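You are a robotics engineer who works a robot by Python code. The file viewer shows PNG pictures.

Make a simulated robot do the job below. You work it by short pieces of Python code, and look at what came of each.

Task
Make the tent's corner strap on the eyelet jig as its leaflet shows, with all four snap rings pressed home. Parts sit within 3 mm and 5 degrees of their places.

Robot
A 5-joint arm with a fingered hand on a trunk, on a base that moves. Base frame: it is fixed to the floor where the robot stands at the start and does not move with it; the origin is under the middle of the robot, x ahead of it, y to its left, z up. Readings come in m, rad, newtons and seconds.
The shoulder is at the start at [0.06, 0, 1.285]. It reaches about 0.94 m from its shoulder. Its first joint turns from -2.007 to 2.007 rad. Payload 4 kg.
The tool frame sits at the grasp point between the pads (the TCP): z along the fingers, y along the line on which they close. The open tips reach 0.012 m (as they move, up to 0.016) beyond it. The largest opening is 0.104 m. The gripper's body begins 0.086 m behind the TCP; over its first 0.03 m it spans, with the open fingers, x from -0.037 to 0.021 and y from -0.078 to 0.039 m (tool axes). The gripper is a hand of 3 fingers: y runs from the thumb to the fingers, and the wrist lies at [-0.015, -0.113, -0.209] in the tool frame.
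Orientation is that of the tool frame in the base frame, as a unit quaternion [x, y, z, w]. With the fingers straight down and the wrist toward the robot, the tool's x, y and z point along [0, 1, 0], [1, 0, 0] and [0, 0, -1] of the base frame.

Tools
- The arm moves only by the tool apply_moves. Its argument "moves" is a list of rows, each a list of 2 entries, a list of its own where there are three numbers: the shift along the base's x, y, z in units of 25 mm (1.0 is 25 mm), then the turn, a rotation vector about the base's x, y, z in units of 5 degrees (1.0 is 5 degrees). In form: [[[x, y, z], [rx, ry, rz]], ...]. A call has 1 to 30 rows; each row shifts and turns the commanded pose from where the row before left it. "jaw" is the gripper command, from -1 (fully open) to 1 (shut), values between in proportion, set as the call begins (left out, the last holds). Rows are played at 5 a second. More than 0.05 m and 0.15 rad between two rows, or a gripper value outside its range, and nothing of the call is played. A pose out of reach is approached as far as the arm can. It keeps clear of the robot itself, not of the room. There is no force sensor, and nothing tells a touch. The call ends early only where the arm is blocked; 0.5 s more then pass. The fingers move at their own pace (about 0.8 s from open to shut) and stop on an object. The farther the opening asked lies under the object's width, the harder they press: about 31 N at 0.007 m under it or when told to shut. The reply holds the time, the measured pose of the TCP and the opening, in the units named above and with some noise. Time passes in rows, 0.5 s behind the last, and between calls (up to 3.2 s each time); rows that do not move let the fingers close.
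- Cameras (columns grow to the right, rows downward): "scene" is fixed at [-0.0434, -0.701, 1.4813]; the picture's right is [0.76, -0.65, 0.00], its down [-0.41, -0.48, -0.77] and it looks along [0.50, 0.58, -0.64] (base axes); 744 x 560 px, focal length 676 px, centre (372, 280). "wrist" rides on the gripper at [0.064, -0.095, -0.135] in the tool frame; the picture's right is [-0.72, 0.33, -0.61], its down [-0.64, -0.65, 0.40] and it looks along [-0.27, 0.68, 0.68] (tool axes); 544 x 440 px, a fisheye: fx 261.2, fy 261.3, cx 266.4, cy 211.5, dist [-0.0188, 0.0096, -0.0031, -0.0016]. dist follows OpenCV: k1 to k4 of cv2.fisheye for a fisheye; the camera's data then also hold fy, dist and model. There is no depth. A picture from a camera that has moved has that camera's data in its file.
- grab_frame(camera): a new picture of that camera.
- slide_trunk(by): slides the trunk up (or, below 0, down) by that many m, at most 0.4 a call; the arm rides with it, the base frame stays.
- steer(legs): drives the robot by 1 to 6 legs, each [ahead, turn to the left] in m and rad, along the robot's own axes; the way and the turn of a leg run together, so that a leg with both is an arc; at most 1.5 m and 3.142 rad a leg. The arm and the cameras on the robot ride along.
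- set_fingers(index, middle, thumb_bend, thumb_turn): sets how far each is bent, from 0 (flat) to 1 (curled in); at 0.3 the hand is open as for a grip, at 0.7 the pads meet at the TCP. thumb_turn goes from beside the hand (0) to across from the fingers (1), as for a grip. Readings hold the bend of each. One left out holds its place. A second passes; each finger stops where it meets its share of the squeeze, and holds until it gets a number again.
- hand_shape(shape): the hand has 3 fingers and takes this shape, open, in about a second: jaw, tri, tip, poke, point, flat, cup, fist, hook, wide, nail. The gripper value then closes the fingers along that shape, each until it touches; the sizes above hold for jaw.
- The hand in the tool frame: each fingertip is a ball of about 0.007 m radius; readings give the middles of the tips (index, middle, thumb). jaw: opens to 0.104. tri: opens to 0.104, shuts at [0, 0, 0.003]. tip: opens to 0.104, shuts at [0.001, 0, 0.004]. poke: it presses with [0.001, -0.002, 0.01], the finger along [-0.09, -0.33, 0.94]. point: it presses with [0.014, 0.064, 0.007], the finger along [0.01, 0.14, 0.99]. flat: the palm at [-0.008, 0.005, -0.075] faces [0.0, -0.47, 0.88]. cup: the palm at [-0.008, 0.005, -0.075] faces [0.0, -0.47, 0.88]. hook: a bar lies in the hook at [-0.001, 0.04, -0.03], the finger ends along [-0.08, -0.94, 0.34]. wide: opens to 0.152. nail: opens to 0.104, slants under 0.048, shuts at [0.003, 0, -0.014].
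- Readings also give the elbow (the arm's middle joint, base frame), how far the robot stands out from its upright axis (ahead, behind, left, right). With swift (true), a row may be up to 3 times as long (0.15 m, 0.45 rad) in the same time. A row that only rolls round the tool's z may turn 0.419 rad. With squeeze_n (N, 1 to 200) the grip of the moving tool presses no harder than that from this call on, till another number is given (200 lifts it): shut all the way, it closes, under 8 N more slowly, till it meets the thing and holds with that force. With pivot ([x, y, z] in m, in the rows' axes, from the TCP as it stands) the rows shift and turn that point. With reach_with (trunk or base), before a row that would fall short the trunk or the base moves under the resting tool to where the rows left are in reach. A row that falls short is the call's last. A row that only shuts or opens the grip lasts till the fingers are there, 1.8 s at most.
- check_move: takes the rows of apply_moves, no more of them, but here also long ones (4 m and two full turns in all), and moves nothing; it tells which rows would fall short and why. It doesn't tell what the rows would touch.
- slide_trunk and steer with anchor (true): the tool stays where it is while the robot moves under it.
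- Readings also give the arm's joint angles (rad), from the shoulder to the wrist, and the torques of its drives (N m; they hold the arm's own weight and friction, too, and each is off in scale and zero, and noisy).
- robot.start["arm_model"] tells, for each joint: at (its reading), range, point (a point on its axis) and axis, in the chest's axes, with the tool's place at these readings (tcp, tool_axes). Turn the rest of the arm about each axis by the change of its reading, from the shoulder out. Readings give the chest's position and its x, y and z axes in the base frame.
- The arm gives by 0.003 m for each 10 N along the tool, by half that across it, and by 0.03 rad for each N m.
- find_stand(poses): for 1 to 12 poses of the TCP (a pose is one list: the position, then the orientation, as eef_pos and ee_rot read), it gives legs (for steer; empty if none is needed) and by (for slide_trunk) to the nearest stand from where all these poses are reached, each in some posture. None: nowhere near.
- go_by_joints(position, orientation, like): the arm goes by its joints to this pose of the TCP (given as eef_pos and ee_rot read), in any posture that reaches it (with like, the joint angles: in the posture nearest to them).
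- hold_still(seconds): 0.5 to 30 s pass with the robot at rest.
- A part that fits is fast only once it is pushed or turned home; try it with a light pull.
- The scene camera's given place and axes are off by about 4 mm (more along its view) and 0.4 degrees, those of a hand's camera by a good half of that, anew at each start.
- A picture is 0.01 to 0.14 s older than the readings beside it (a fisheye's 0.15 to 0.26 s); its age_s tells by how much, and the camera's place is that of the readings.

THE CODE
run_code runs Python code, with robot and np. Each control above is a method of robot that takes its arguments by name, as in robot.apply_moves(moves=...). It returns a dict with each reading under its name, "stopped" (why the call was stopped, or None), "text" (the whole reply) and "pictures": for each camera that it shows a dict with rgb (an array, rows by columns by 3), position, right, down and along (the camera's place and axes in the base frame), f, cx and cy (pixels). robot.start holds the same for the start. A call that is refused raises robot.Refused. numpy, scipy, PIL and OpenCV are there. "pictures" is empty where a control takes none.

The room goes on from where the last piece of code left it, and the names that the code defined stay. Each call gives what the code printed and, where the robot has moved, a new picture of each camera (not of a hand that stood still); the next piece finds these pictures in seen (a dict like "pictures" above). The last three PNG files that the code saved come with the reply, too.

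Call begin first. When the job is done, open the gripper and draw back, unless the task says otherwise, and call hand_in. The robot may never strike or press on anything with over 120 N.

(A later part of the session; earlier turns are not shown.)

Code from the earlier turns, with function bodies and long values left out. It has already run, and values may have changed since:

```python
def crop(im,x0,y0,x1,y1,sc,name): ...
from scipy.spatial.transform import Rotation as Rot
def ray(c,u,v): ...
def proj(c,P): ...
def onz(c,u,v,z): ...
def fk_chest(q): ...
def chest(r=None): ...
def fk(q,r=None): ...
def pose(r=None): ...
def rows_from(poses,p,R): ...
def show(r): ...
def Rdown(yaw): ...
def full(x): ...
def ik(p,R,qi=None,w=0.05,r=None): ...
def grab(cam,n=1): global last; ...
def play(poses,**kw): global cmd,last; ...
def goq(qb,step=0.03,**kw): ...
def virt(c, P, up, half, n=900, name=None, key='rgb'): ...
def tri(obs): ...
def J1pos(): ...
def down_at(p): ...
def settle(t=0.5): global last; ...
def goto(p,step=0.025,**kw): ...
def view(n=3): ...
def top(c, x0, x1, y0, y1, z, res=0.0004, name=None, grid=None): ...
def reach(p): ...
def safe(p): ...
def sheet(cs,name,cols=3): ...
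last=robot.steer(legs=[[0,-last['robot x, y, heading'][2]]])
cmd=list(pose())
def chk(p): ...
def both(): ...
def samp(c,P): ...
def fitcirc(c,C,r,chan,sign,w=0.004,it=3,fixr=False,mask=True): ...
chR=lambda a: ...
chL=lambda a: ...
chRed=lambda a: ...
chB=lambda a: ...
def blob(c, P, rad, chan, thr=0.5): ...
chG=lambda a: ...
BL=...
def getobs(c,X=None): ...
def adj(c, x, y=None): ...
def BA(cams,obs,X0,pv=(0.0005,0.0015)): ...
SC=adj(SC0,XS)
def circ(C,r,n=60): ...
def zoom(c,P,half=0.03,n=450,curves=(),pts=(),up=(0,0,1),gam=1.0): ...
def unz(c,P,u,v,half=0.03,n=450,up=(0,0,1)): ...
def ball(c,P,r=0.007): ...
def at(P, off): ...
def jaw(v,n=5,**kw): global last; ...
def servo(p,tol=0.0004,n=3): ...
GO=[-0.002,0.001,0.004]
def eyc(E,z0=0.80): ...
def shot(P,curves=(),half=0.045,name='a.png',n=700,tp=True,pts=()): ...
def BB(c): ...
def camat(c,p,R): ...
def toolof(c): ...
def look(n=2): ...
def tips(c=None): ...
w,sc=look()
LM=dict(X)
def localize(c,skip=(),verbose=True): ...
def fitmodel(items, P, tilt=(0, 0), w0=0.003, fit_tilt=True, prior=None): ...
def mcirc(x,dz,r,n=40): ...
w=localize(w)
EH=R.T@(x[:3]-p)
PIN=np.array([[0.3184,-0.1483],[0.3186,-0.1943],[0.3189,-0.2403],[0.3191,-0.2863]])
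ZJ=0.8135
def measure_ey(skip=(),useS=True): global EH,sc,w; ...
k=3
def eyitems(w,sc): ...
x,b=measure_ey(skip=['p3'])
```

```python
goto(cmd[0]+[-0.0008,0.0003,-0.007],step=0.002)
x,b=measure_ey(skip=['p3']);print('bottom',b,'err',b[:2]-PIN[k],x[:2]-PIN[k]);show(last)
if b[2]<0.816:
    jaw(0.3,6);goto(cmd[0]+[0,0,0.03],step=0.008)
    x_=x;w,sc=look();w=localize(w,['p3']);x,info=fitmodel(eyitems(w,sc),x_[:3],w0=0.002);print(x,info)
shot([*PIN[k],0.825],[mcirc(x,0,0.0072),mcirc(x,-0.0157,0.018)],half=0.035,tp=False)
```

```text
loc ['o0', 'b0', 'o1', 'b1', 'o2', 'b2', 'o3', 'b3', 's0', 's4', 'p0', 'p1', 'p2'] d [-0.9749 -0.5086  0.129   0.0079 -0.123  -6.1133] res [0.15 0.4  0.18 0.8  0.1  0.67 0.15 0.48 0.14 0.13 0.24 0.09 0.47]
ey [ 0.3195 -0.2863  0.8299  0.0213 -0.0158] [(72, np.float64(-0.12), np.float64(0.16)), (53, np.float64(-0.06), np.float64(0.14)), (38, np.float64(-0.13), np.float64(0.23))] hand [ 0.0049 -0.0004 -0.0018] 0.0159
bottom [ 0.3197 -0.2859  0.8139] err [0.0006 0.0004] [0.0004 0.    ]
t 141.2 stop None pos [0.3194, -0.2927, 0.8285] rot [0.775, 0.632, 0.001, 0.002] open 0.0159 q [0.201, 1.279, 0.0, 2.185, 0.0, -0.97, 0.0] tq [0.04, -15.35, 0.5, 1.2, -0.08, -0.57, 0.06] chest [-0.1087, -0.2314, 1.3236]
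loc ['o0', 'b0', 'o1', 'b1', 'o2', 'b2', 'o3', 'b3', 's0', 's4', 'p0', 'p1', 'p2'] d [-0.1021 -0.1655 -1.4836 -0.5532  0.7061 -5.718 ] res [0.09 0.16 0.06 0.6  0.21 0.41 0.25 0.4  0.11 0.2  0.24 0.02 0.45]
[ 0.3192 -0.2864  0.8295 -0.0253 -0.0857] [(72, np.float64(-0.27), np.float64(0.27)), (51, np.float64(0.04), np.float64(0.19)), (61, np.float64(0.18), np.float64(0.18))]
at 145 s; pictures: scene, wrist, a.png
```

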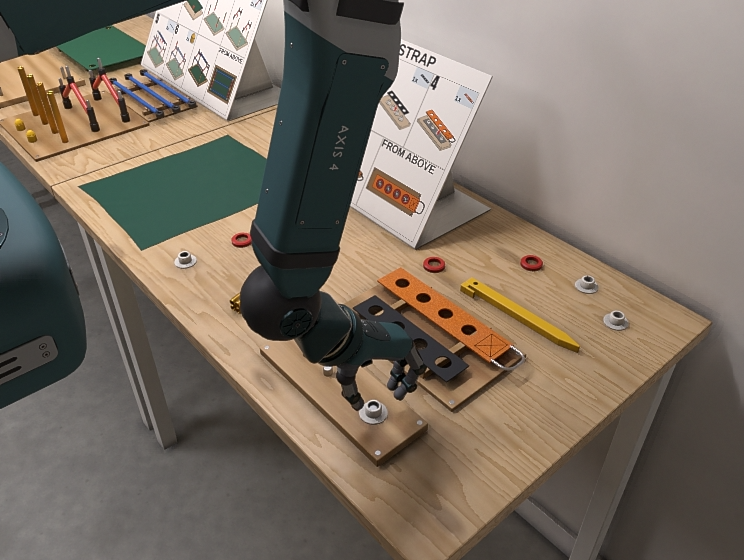

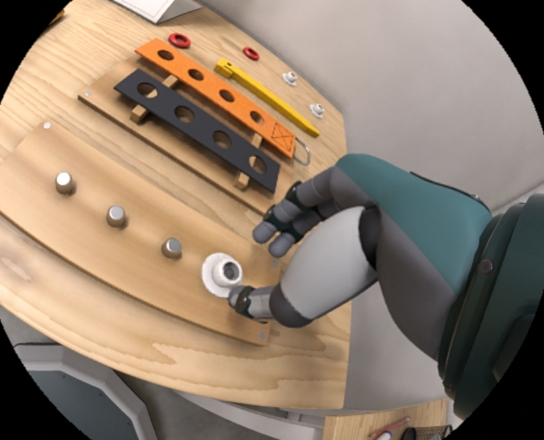

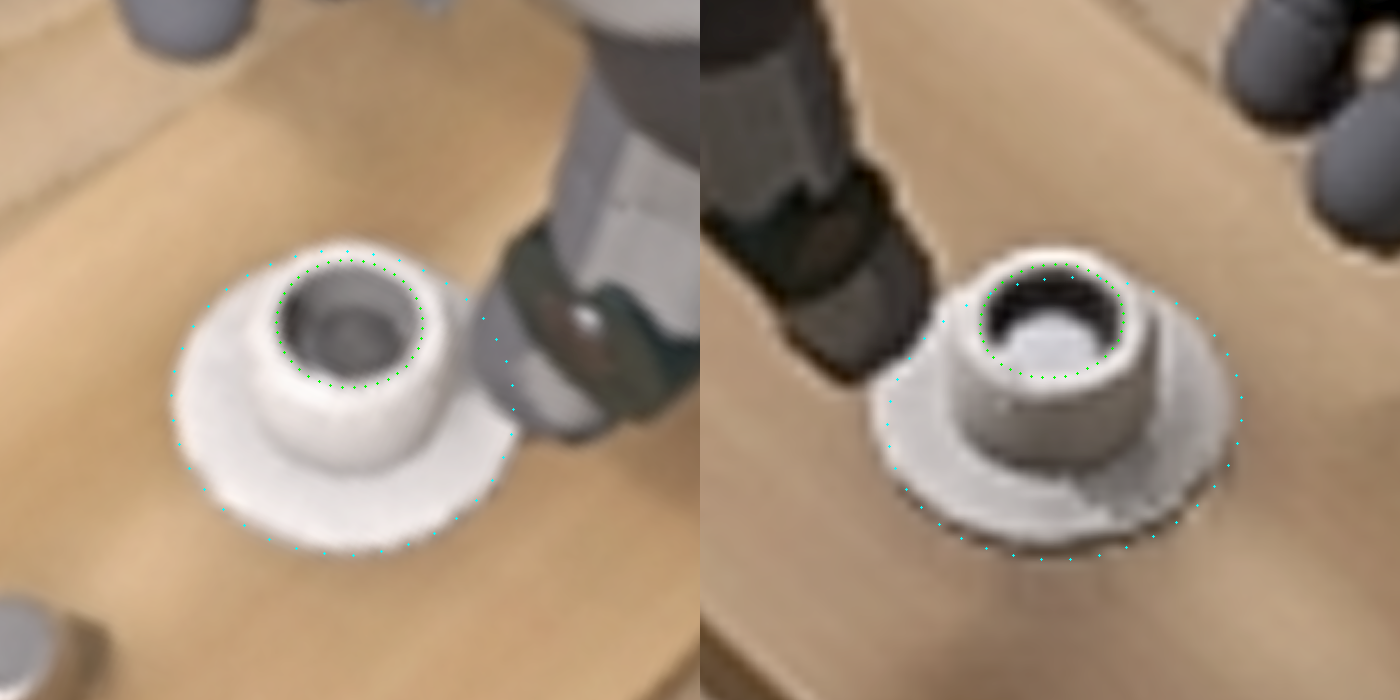

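```python
for kk in['p3']: BL.pop(kk,None);LM.pop(kk,None)
def scene_ey(u,v):
    P=onz(SC,u,v,0.8155)
    x,info=fitmodel([(SC,0,0.007,chL,1),(SC,-0.015,0.018,chG,-1)],P,fit_tilt=False,prior=[0.02,0.02,30]);return x[:3],info
EY={'e1':scene_ey(443.5,491),'e2':scene_ey(184.5,255.5),'e3':scene_ey(617,315),'e4':scene_ey(587,279)};print(EY)
sheet([zoom(SC,v[0],0.03,350,curves=eyc(v[0])) for v in EY.values()],'b.png',4)
E=EY['e2'][0].copy();E[2]=0.811
goto(cmd[0]*[1,1,0]+[0,0,0.90]);goto(at(E+[0,0,0.08],GO));goto(at(E+[0,0,0.02],GO),step=0.012)
w,sc=look();shot(E,eyc(E))
```

```text
{'e1': (array([ 0.3074, -0.4232,  0.8155]), [(72, np.float64(0.07), np.float64(0.25)), (71, np.float64(0.16), np.float64(0.45))]), 'e2': (array([0.301 , 0.1671, 0.8155]), [(72, np.float64(-0.22), np.float64(0.31)), (62, np.float64(-0.11), np.float64(0.32))]), 'e3': (array([ 0.7127, -0.3818,  0.8155]), [(72, np.float64(-0.1), np.float64(0.21)), (55, np.float64(-0.0), np.float64(0.43))]), 'e4': (array([ 0.7496, -0.3036,  0.8155]), [(70, np.float64(-0.22), np.float64(0.31)), (56, np.float64(-0.26), np.float64(0.35))])}
at 152 s; pictures: scene, wrist, b.png, a.png
```

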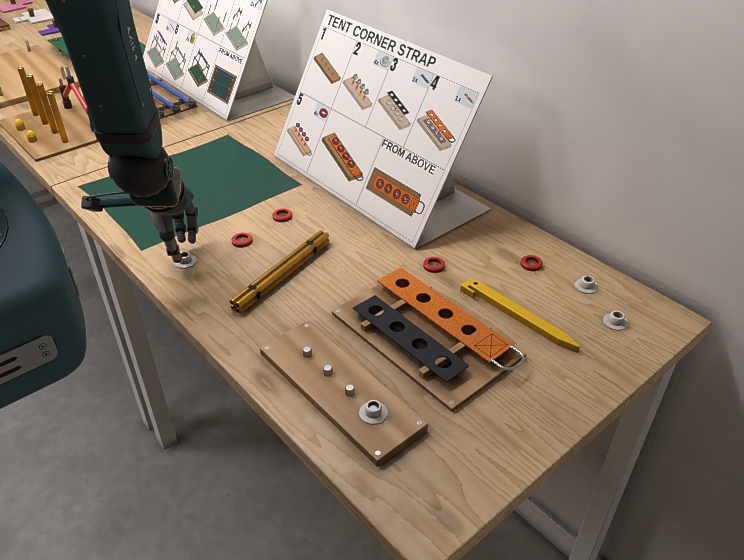

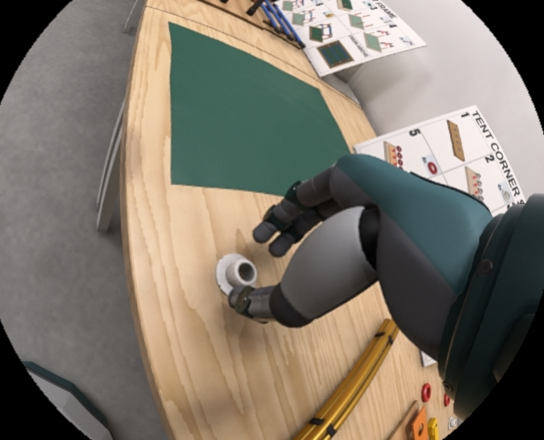

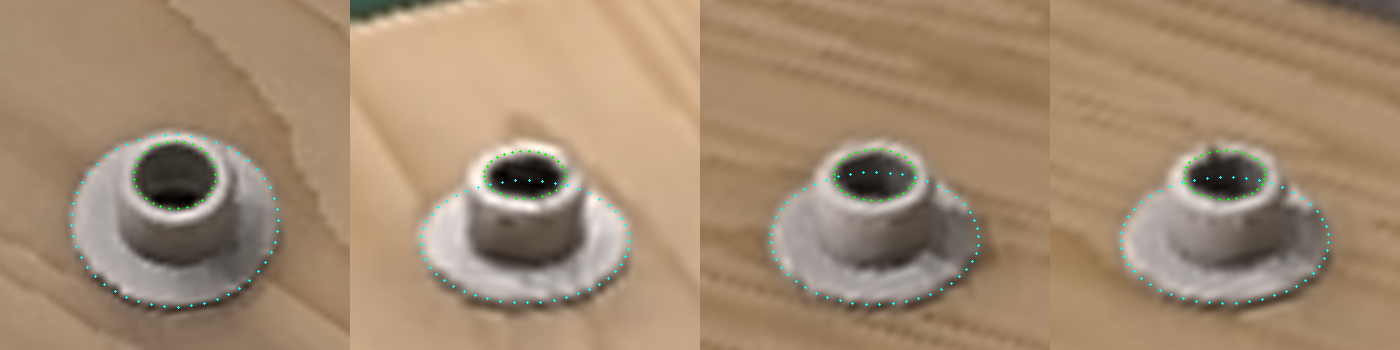

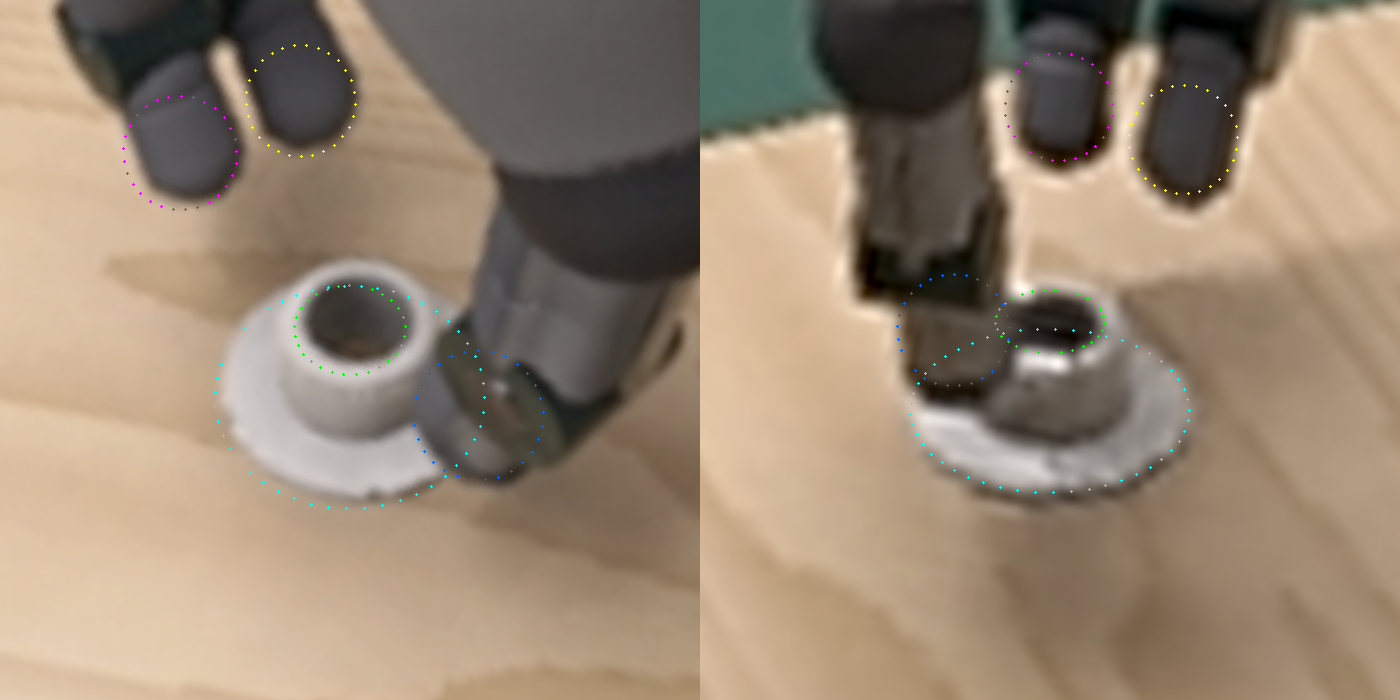

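```python
def wrist_ey(E):
    x,info=fitmodel([(w,0,0.0071,chL,1),(w,-0.015,0.018,chG,-1)],[E[0],E[1],0.8155],fit_tilt=False,prior=[0.02,0.02,30]);print('wrist ey',x[:3],info);return np.array([x[0],x[1],0.811])
def grip_ey(E):
    global w,sc,EH
    goto(at(E,GO),step=0.006);settle()
    jaw(1,8,squeeze_n=10);print(last['opening'],last['fingertips'],last['bend'])
    goto(cmd[0]+[0,0,0.04],step=0.008);w,sc=look();print(last['opening'],last['fingertips'],last['bend'])
    shot(cmd[0]+[0,0,-0.005],half=0.035)
E=wrist_ey(E);grip_ey(E)
```

```text
wrist ey [0.3028 0.1664 0.8155] [(72, np.float64(-0.11), np.float64(0.13)), (46, np.float64(0.18), np.float64(0.34))]
0.015 [[0.0056, 0.0152, 0.004], [-0.0115, 0.0171, 0.0039], [0.0004, -0.0179, 0.0034]] [0.64, 0.63, 0.64, 1.0]
0.015 [[0.0056, 0.0152, 0.004], [-0.0115, 0.0171, 0.0039], [0.0003, -0.0176, 0.0023]] [0.64, 0.63, 0.64, 1.0]
at 159 s; pictures: scene, wrist, a.png
```

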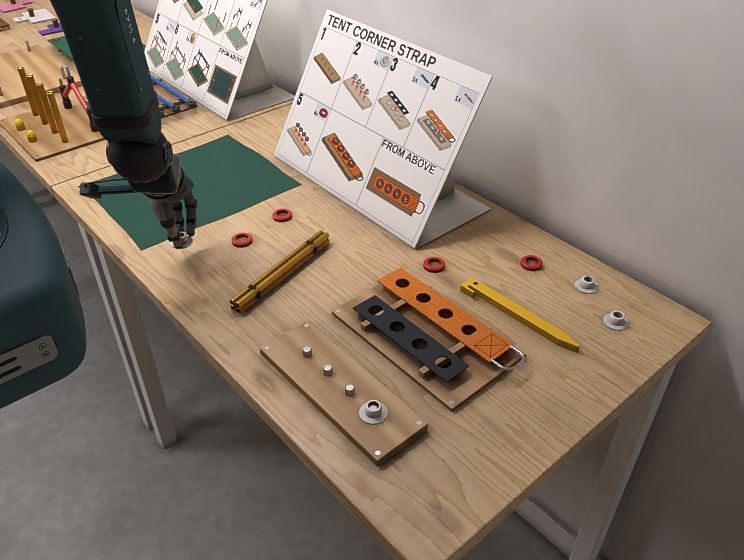

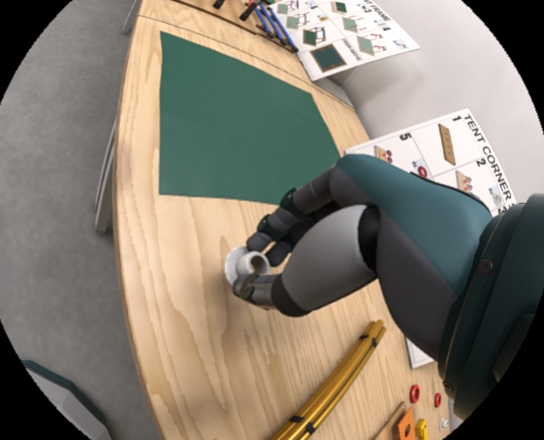

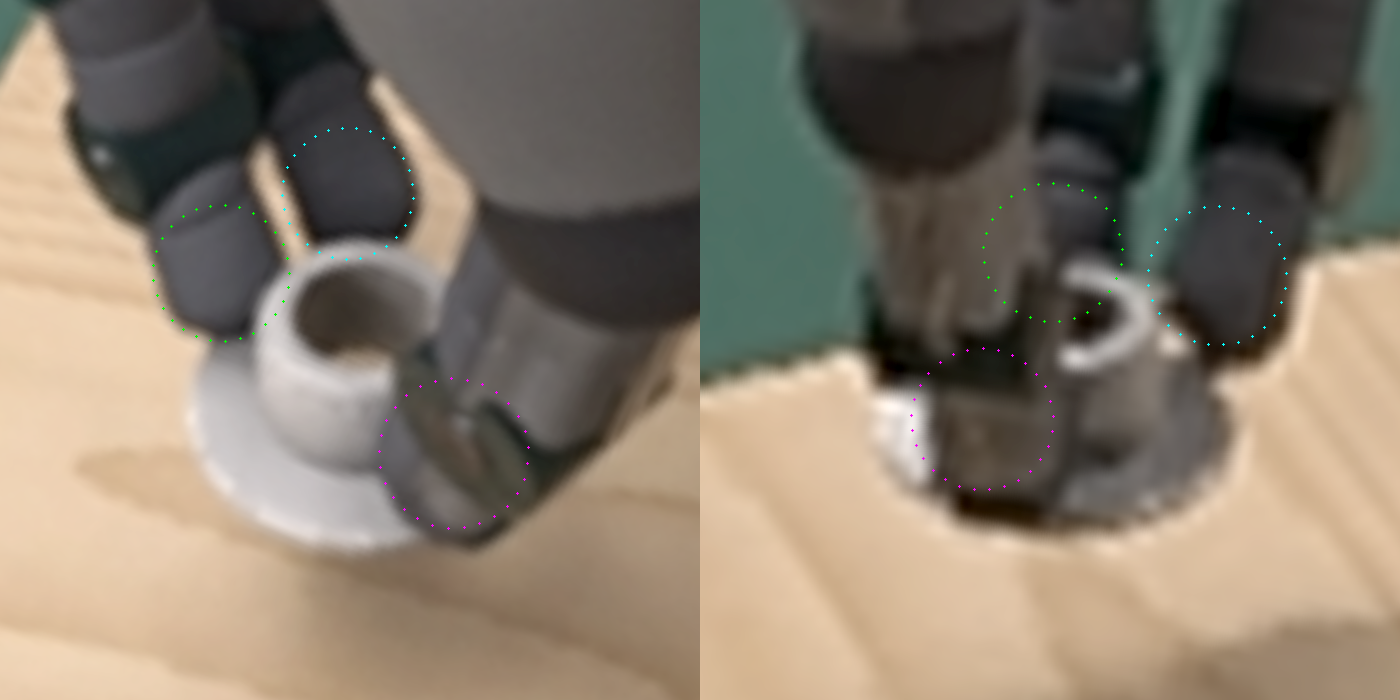

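```python
k=2;EH=np.array([-0.001,0.0,-0.001])
goto(cmd[0]+[0,0,0.04]);goto(at([*PIN[k],0.89],EH));goto(at([*PIN[k],0.848],EH),step=0.01)
x,b=measure_ey(skip=['p2']);print('bottom',b,'err',b[:2]-PIN[k],x[:2]-PIN[k])
def eshot(): shot([*PIN[k],0.835],[mcirc(x,0,0.0072),mcirc(x,-0.0157,0.018),circ([*PIN[k],ZJ],0.0063)],half=0.035,tp=False)
eshot()
```

```text
loc ['o0', 'b0', 'o1', 'b1', 'o2', 'o3', 's0', 's2', 's3', 's4', 'p0', 'p1'] d [-0.442  -0.8628 -2.7367  0.2149  0.4871 -3.2237] res [0.08 0.25 0.13 0.86 0.17 0.08 0.07 0.3  0.11 0.17 0.25 0.25]
ey [ 0.3172 -0.2407  0.8458  0.0365  0.0371] [(55, np.float64(-0.09), np.float64(0.1)), (72, np.float64(-0.1), np.float64(0.14)), (32, np.float64(-0.0), np.float64(0.25))] hand [-0.0006 -0.0013 -0.0016] 0.015
bottom [ 0.3166 -0.2401  0.8298] err [-0.0023  0.0002] [-0.0017 -0.0004]
at 166 s; pictures: scene, wrist, a.png
```

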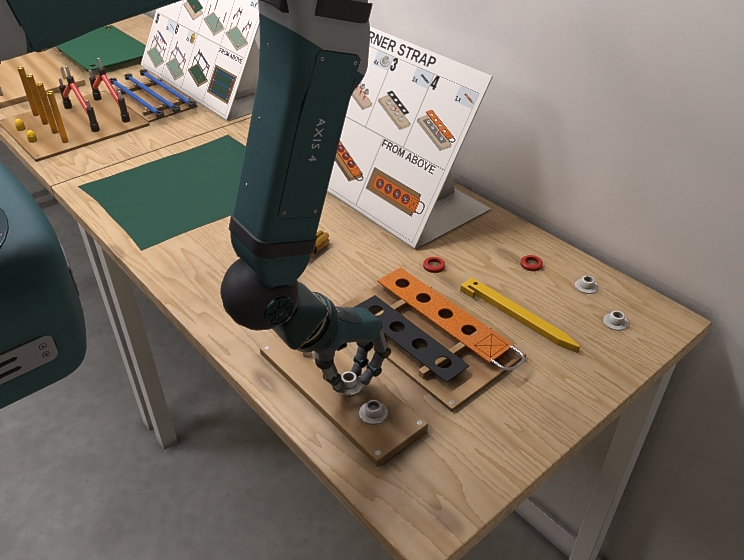

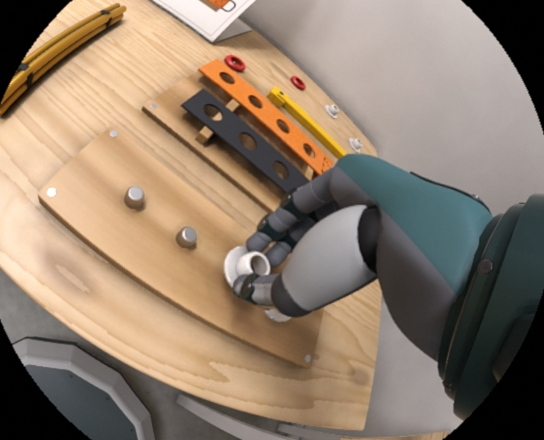

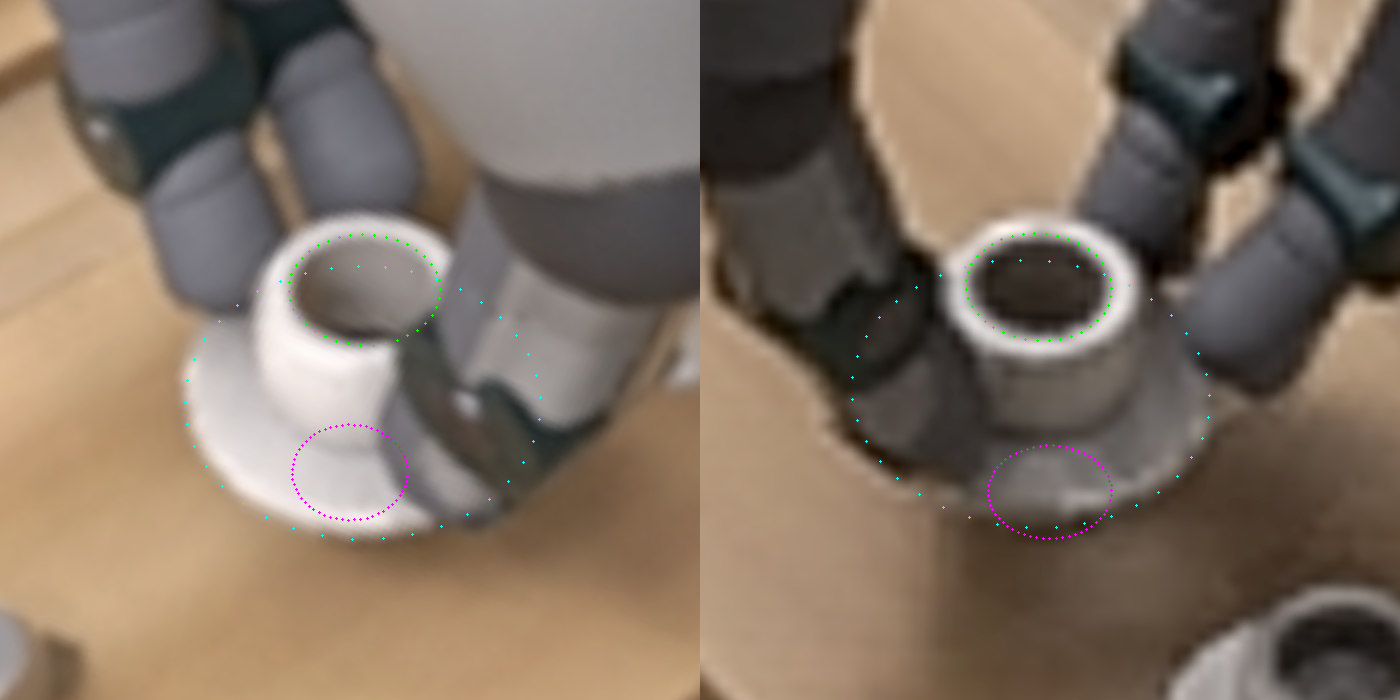

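```python
def place_ey():
    global x,b,w,sc
    sk=['p%d'%k]
    for zt in(0.828,0.8275,0.821,0.8138):
        e=PIN[k]-(0.5*b[:2]+0.5*x[:2])
        if zt==0.8275 and np.abs(e).max()<0.0006: continue
        if zt==0.821 and np.abs(e).max()>0.0012: print('not aligned');return
        z0=b[2]
        goto(cmd[0]+[*(e*(0.9 if zt>0.825 else 0.5)),0]);goto(cmd[0]+[0,0,zt-b[2]],step=0.002)
        x,b=measure_ey(skip=sk);print('   bottom',b,'err',b[:2]-PIN[k],x[:2]-PIN[k],last['joint torques'])
        if b[2]>zt+0.002: print('held up');eshot();return
    jaw(0.3,6);goto(cmd[0]+[0,0,0.03],step=0.008)
    w,sc=look();w=localize(w,sk);x,info=fitmodel(eyitems(w,sc),x[:3],w0=0.002);print('final',x,info);eshot()
    BL.pop(sk[0],None);LM.pop(sk[0],None);return True
place_ey()
```

```text
loc ['o0', 'b0', 'o1', 'b1', 'o2', 'o3', 's0', 's2', 's3', 's4', 'p0', 'p1'] d [-0.0817 -1.4202 -2.0531 -0.1994  0.9647 -3.87  ] res [0.15 0.27 0.13 0.57 0.01 0.11 0.1  0.49 0.11 0.28 0.25 0.34]
ey [ 0.3196 -0.2412  0.8445  0.0351  0.035 ] [(55, np.float64(-0.1), np.float64(0.1)), (72, np.float64(-0.07), np.float64(0.15)), (31, np.float64(0.01), np.float64(0.24))] hand [-0.0007 -0.0011 -0.0014] 0.015
   bottom [ 0.319  -0.2406  0.8285] err [ 0.0001 -0.0003] [ 0.0007 -0.0009] [-0.05, -15.74, 0.28, 1.49, -0.09, -0.78, 0.05]
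loc ['o0', 'b0', 'o1', 'b1', 'o2', 'o3', 's0', 's2', 's3', 's4', 'p0', 'p1'] d [-0.2349 -1.2445 -2.163   1.3833  1.9329 -3.9681] res [0.05 0.27 0.06 0.71 0.2  0.14 0.08 0.39 0.18 0.08 0.22 0.2 ]
ey [ 0.3188 -0.2403  0.8437  0.035   0.0423] [(55, np.float64(-0.09), np.float64(0.1)), (72, np.float64(-0.11), np.float64(0.17)), (32, np.float64(0.01), np.float64(0.27))] hand [-0.0006 -0.0013 -0.0017] 0.015
   bottom [ 0.3181 -0.2398  0.8277] err [-0.0008  0.0005] [-0.0001 -0.    ] [0.09, -15.59, 0.23, 1.43, -0.14, -0.75, 0.11]
loc ['o0', 'b0', 'o1', 'b1', 'o2', 'o3', 's0', 's2', 's3', 's4', 'p0', 'p1'] d [-0.1604 -0.5859 -2.6443  0.5639  0.6607 -4.1332] res [0.08 0.3  0.2  0.66 0.11 0.1  0.11 0.43 0.16 0.23 0.2  0.31]
ey [ 0.3192 -0.2399  0.8363  0.0285  0.0366] [(55, np.float64(-0.1), np.float64(0.1)), (72, np.float64(-0.1), np.float64(0.15)), (32, np.float64(-0.07), np.float64(0.25))] hand [-0.0007 -0.0012 -0.0015] 0.015
   bottom [ 0.3186 -0.2395  0.8203] err [-0.0003  0.0008] [0.0003 0.0004] [-0.09, -15.82, 0.17, 1.53, -0.15, -0.74, 0.1]
loc ['o0', 'b0', 'o1', 'b1', 'o2', 'o3', 's0', 's2', 's3', 's4', 'p0', 'p1'] d [-0.3633 -0.9757 -1.9933  0.2613  1.5487 -4.1785] res [0.13 0.31 0.15 0.82 0.1  0.06 0.17 0.52 0.14 0.18 0.18 0.31]
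ey [ 0.319  -0.2407  0.8304  0.0295 -0.0126] [(55, np.float64(-0.19), np.float64(0.19)), (54, np.float64(-0.08), np.float64(0.22)), (31, np.float64(-0.24), np.float64(0.28))] hand [-0.0008 -0.0012 -0.0014] 0.015
   bottom [ 0.3192 -0.2402  0.8144] err [0.0003 0.0001] [ 0.0001 -0.0004] [0.02, -15.81, 0.3, 1.37, -0.14, -0.73, 0.06]
loc ['o0', 'b0', 'o1', 'b1', 'o2', 'o3', 's0', 's2', 's3', 's4', 'p0', 'p1'] d [-0.0651 -1.0084 -1.7335  1.2494  1.2395 -3.1332] res [0.09 0.14 0.23 0.43 0.16 0.02 0.1  0.42 0.1  0.18 0.2  0.32]
final [ 0.319  -0.2406  0.8291 -0.0299 -0.0976] [(72, np.float64(-0.28), np.float64(0.28)), (53, np.float64(-0.12), np.float64(0.18)), (65, np.float64(0.21), np.float64(0.21))]
at 178 s; pictures: scene, wrist, a.png
```

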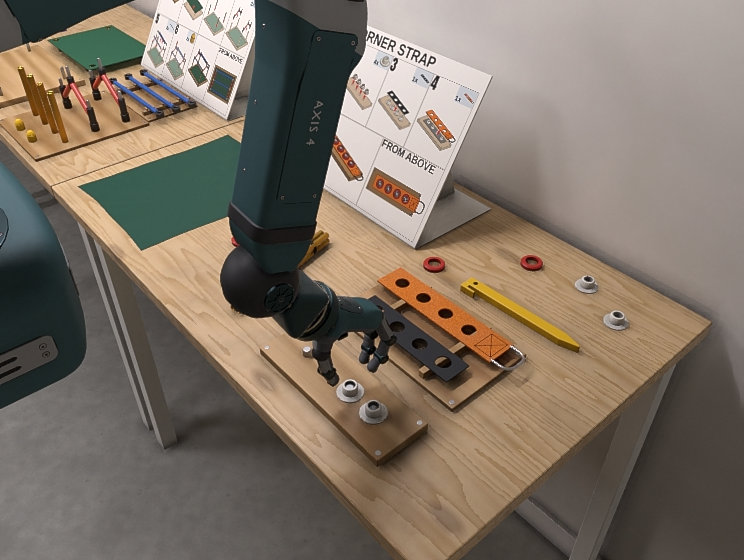

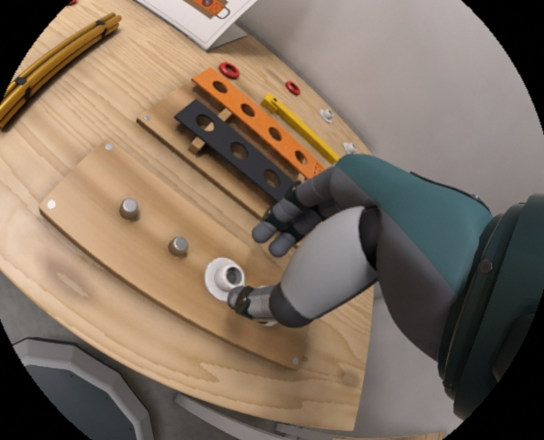

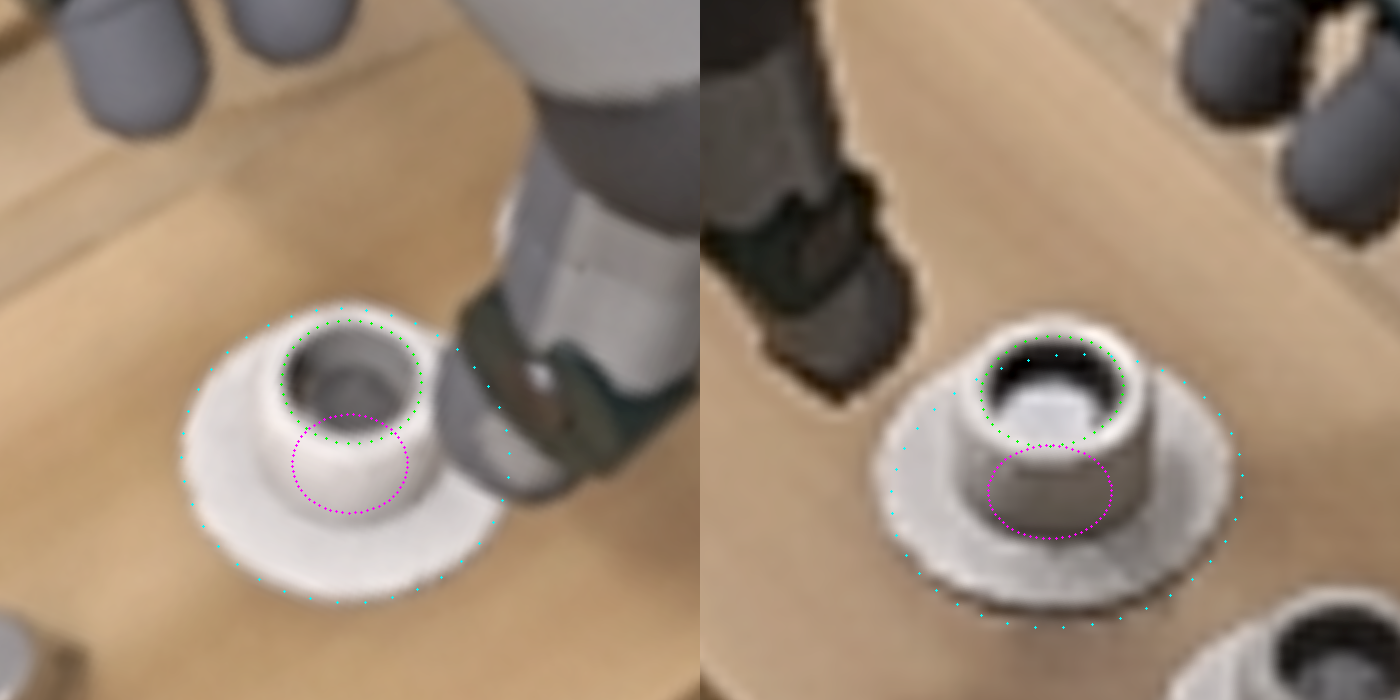

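```python
goto([0.42,-0.26,0.92])
last=robot.steer(legs=[[0.045,0]]);print(last['stopped']);settle(1);print(last['robot x, y, heading'],J1pos());cmd=list(pose())
goto([0.50,-0.30,0.92])
for p in [[0.318,-0.147,0.82],[0.318,-0.147,0.89],[0.318,-0.216,0.89],[0.75,-0.30,0.815],[0.713,-0.38,0.815]]: print(p,reach(p)[0],chk(p))
```

```text
None
[-0.0623, -0.2327, -0.006] [-0.0049 -0.2314  1.2228]
[0.318, -0.147, 0.82] [-0.2147  1.3356  0.      2.2503  0.     -1.0903 -0.0002] every row is in reach
[0.318, -0.147, 0.89] [-0.2147  1.106   0.      2.4251  0.     -1.0355 -0.0001] every row is in reach
[0.318, -0.216, 0.89] [-0.0053  1.1175  0.      2.4485  0.     -1.0703 -0.0001] every row is in reach
[0.75, -0.3, 0.815] [0.1067 1.9172 0.     0.2147 0.     0.2842 0.0038] would fall short: row 1 (row 1: the arm is stretched; short by 0.012 m and 0.0 rad; the last pose is in reach with the trunk moved by -0.05 m; with reach_with the robot looks for a place from which the rows are in reach)
[0.713, -0.38, 0.815] [ 0.2206  1.7338  0.      0.5595  0.      0.2023 -0.0001] every row is in reach
at 182 s; pictures: scene, wrist
```

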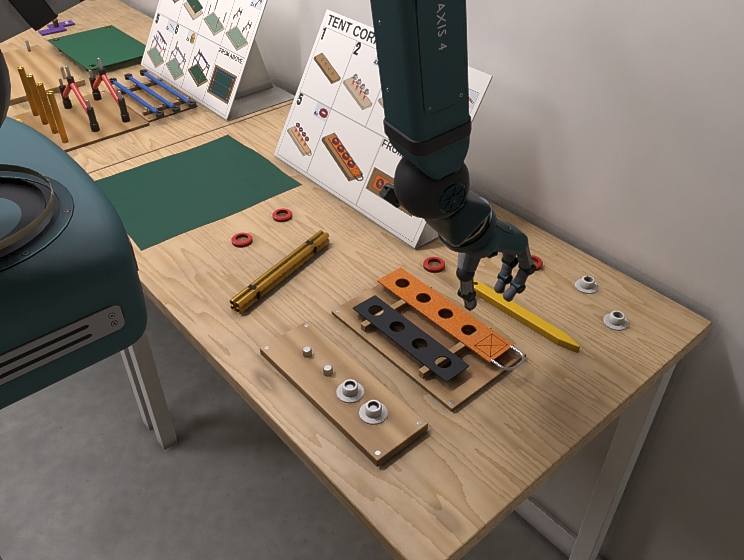

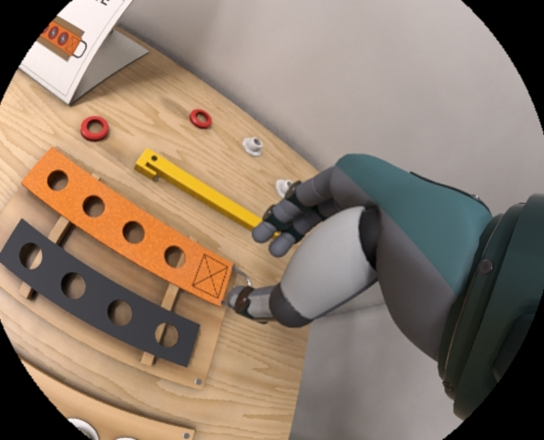

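```python
def trunk(by):
    global last,cmd
    last=robot.slide_trunk(by=by,anchor=True)
    if last['stopped']: print('!!!',last['text'])
    ps=[]
    settle(0.7);print('trunk',last['chest position'],np.array(last['eef_pos'])-cmd[0]);cmd=list(pose())
goto([0.55,-0.32,0.90]);trunk(-0.12)
E=EY['e3'][0].copy();E[2]=0.811
goto(at(E+[0,0,0.08],GO));goto(at(E+[0,0,0.02],GO),step=0.012)
w,sc=look();show(last);print(cmd[0]);shot(E,eyc(E))
```

```text
trunk [-0.0639, -0.2305, 1.2057] [ 0.0012  0.0018 -0.0002]
t 190.5 stop None pos [0.7109, -0.3808, 0.8346] rot [0.781, 0.624, -0.001, 0.002] open 0.0363 q [0.223, 1.286, 0.0, 1.061, 0.0, 0.145, -0.005] tq [-0.11, -23.37, 0.17, -5.63, -0.09, -0.73, 0.07] chest [-0.0639, -0.2305, 1.2056]
[ 0.7121 -0.3796  0.835 ]
at 191 s; pictures: scene, wrist, a.png
```

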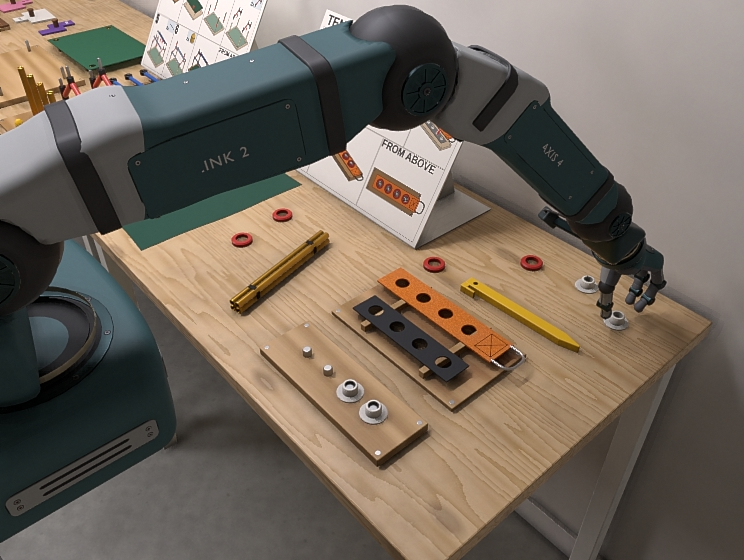

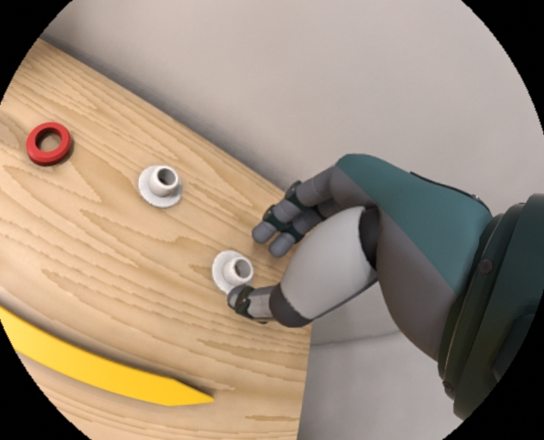

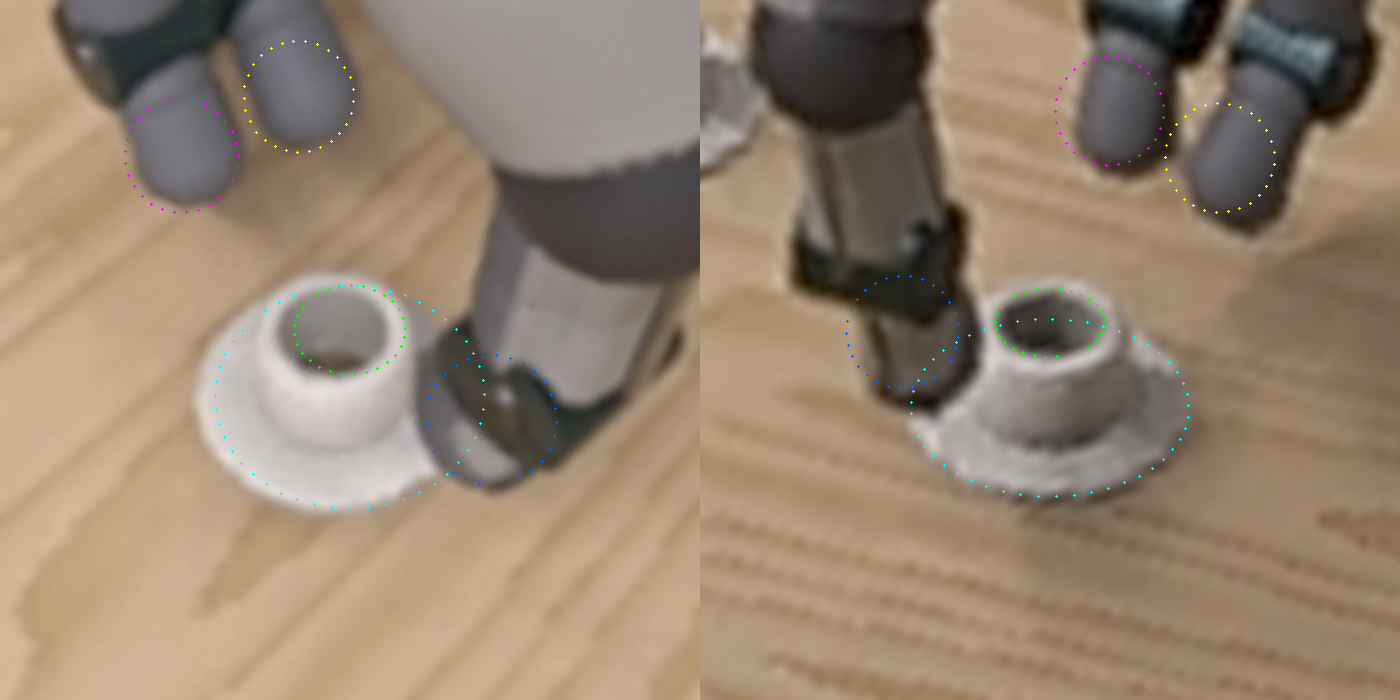

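```python
E=wrist_ey(E);grip_ey(E)
```

```text
wrist ey [ 0.7141 -0.3801  0.8155] [(71, np.float64(-0.05), np.float64(0.1)), (53, np.float64(0.25), np.float64(0.3))]
0.017 [[0.0061, 0.013, 0.0039], [-0.0106, 0.015, 0.0038], [-0.0001, -0.0192, 0.0042]] [0.66, 0.63, 0.62, 1.0]
0.017 [[0.0061, 0.013, 0.0039], [-0.0122, 0.0155, 0.0054], [-0.0001, -0.0192, 0.0042]] [0.66, 0.63, 0.62, 1.0]
at 197 s; pictures: scene, wrist, a.png
```

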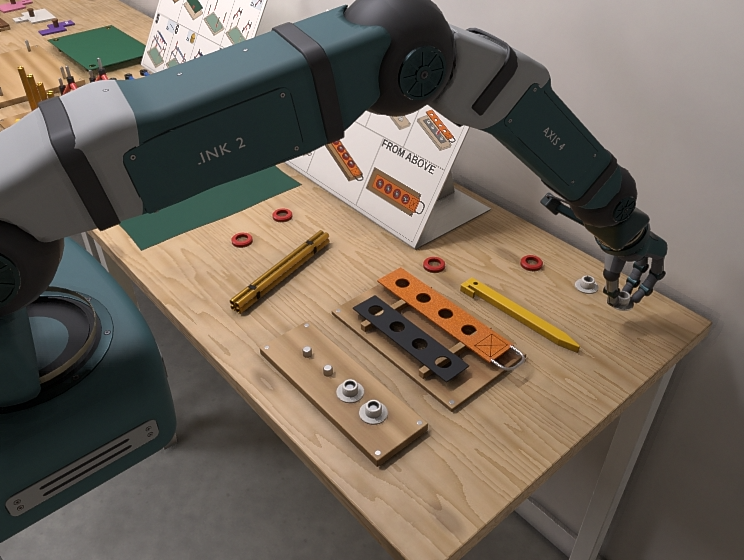

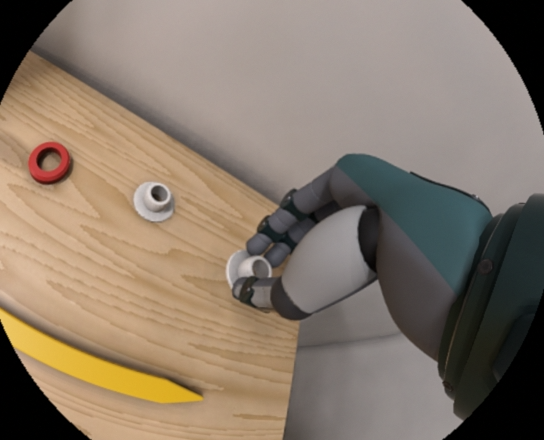

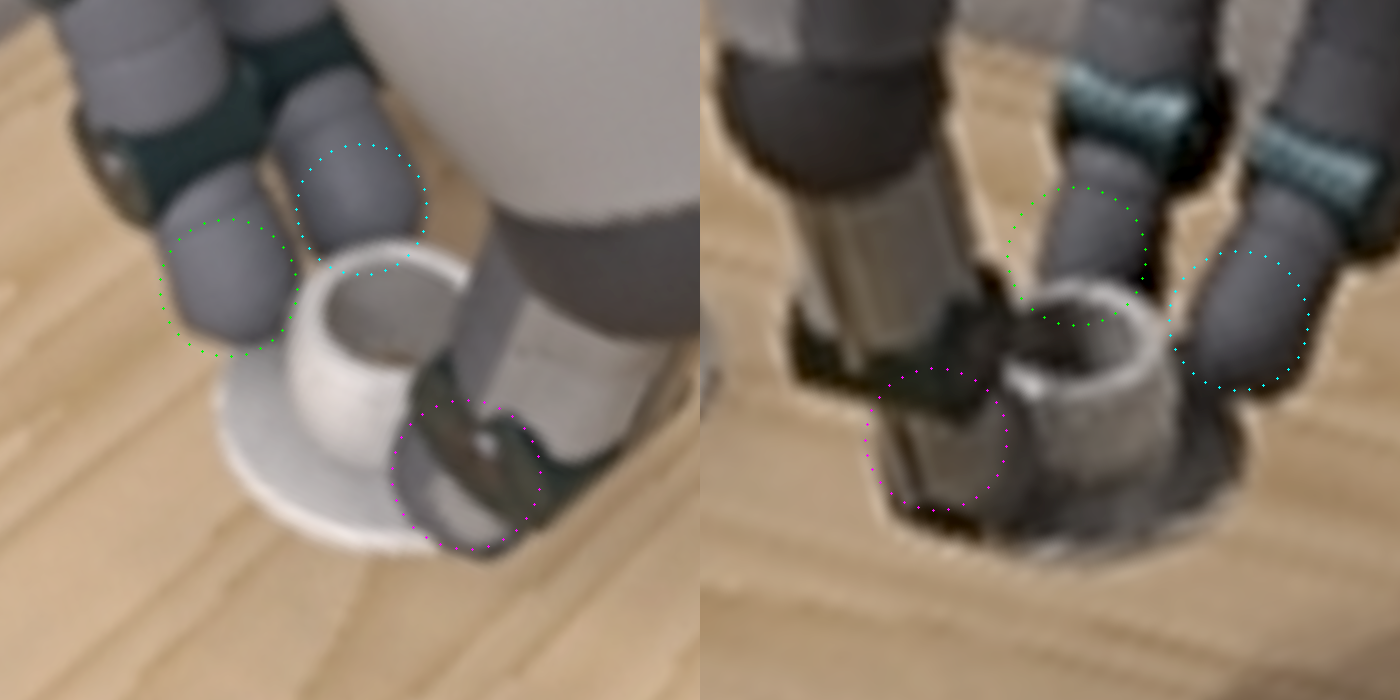

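```python
k=1;EH=np.array([-0.003,-0.002,-0.001])
goto(cmd[0]+[0,0,0.04]);goto([0.52,-0.28,0.89]);trunk(0.12)
goto(at([*PIN[k],0.885],EH));goto(at([*PIN[k],0.849],EH),step=0.01)
x,b=measure_ey(skip=['p1']);print('bottom',b,'err',b[:2]-PIN[k],x[:2]-PIN[k]);eshot()
```

```text
trunk [-0.0629, -0.2316, 1.3214] [-0.0005 -0.0021 -0.0005]
loc ['o0', 'b0', 'o1', 's0', 's1', 's2', 's3', 's4', 'p0'] d [ 0.8326  0.858  -0.2298 -0.4405 -1.8318  0.2324] res [0.08 0.28 0.25 0.06 0.22 0.27 0.27 0.03 0.09]
ey [ 0.3193 -0.1939  0.8492  0.0436  0.0442] [(52, np.float64(-0.1), np.float64(0.11)), (72, np.float64(-0.09), np.float64(0.15)), (29, np.float64(-0.1), np.float64(0.21))] hand [-0.0034 -0.0022 -0.0014] 0.0171
bottom [ 0.3186 -0.1932  0.8332] err [-0.      0.0011] [0.0007 0.0004]
at 208 s; pictures: scene, wrist, a.png
```

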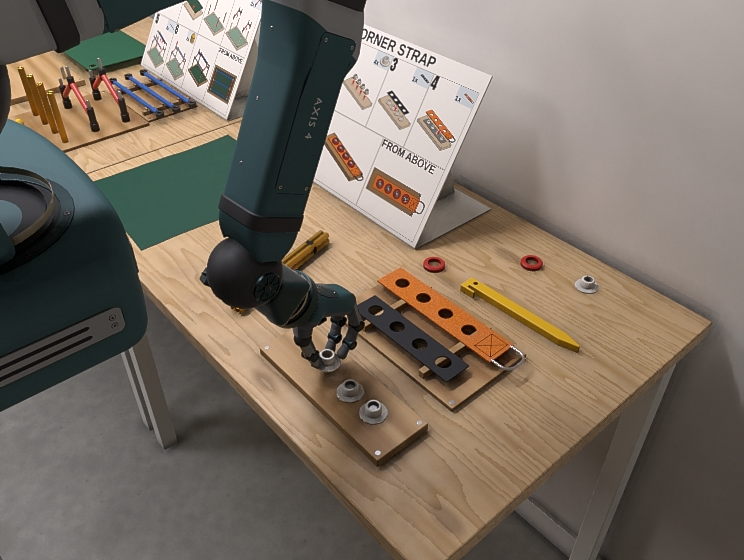

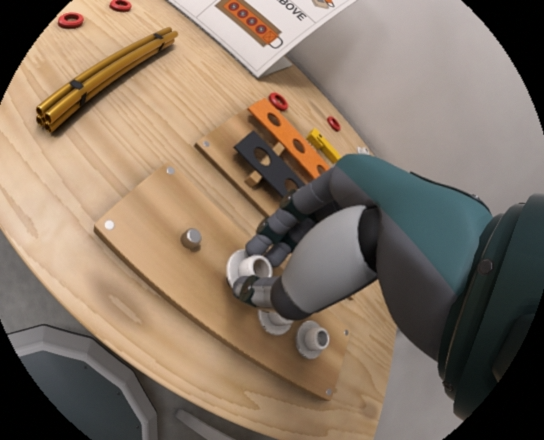

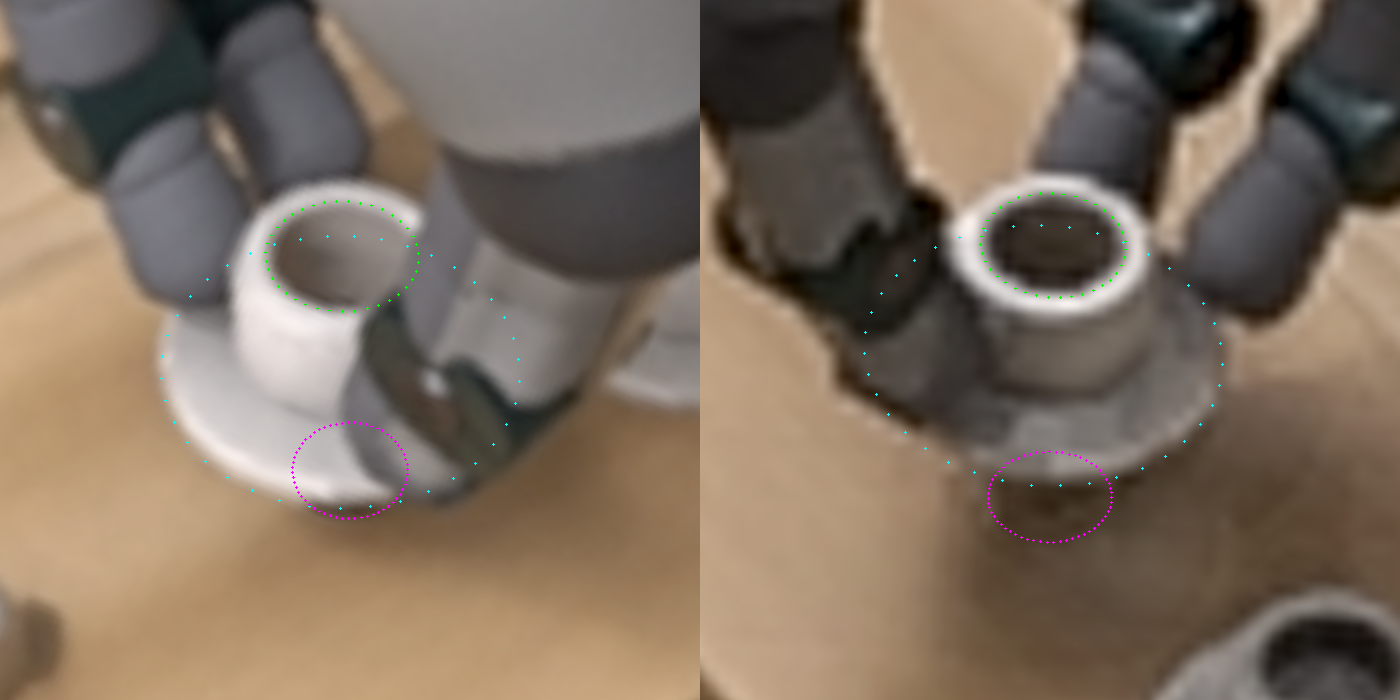

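```python
place_ey()
```

```text
loc ['o0', 'b0', 'o1', 's0', 's1', 's2', 's3', 's4', 'p0'] d [ 0.8543  1.1222 -0.1172 -0.2735 -1.7436  1.3707] res [0.14 0.18 0.11 0.1  0.29 0.24 0.21 0.12 0.15]
ey [ 0.319  -0.1943  0.8441  0.043   0.0561] [(51, np.float64(-0.05), np.float64(0.1)), (72, np.float64(-0.1), np.float64(0.15)), (29, np.float64(-0.01), np.float64(0.16))] hand [-0.0034 -0.0022 -0.0014] 0.017
   bottom [ 0.3181 -0.1936  0.8281] err [-0.0005  0.0007] [ 0.0004 -0.    ] [-0.21, -14.79, 0.28, 2.45, -0.1, -0.74, 0.08]
loc ['o0', 'b0', 'o1', 's0', 's1', 's2', 's3', 's4', 'p0'] d [ 0.6266  1.6813  0.4523 -0.5254 -1.9885  1.9615] res [0.08 0.23 0.17 0.15 0.16 0.31 0.21 0.14 0.18]
ey [ 0.3188 -0.1939  0.8375  0.0332  0.0601] [(52, np.float64(-0.06), np.float64(0.1)), (72, np.float64(-0.09), np.float64(0.15)), (29, np.float64(-0.05), np.float64(0.14))] hand [-0.0034 -0.0021 -0.0014] 0.0171
   bottom [ 0.3179 -0.1934  0.8216] err [-0.0007  0.0009] [0.0002 0.0004] [-0.1, -14.51, 0.46, 2.28, -0.1, -0.58, 0.09]
loc ['o0', 'b0', 'o1', 's0', 's1', 's2', 's3', 's4', 'p0'] d [ 0.4278  1.6685  0.2106 -0.8858 -1.5571  2.2132] res [0.22 0.6  0.32 0.16 0.17 0.3  0.2  0.18 0.27]
ey [ 0.3183 -0.1942  0.8297  0.0396 -0.0001] [(50, np.float64(-0.09), np.float64(0.11)), (53, np.float64(0.05), np.float64(0.15)), (29, np.float64(-0.26), np.float64(0.33))] hand [-0.0034 -0.0026 -0.0016] 0.0171
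   bottom [ 0.3183 -0.1936  0.8137] err [-0.0003  0.0007] [-0.0003  0.0001] [-0.02, -14.74, 0.38, 2.0, -0.09, -0.66, 0.08]
loc ['o0', 'b0', 'o1', 's0', 's1', 's2', 's3', 's4', 'p0'] d [ 0.0316  2.7504 -0.662   0.4121 -2.0932  3.7226] res [0.09 0.22 0.13 0.06 0.15 0.24 0.19 0.1  0.17]
final [ 0.319  -0.1944  0.8292 -0.0039 -0.1079] [(55, np.float64(-0.31), np.float64(0.31)), (51, np.float64(-0.05), np.float64(0.15)), (57, np.float64(0.04), np.float64(0.17))]
at 218 s; pictures: scene, wrist, a.png
```

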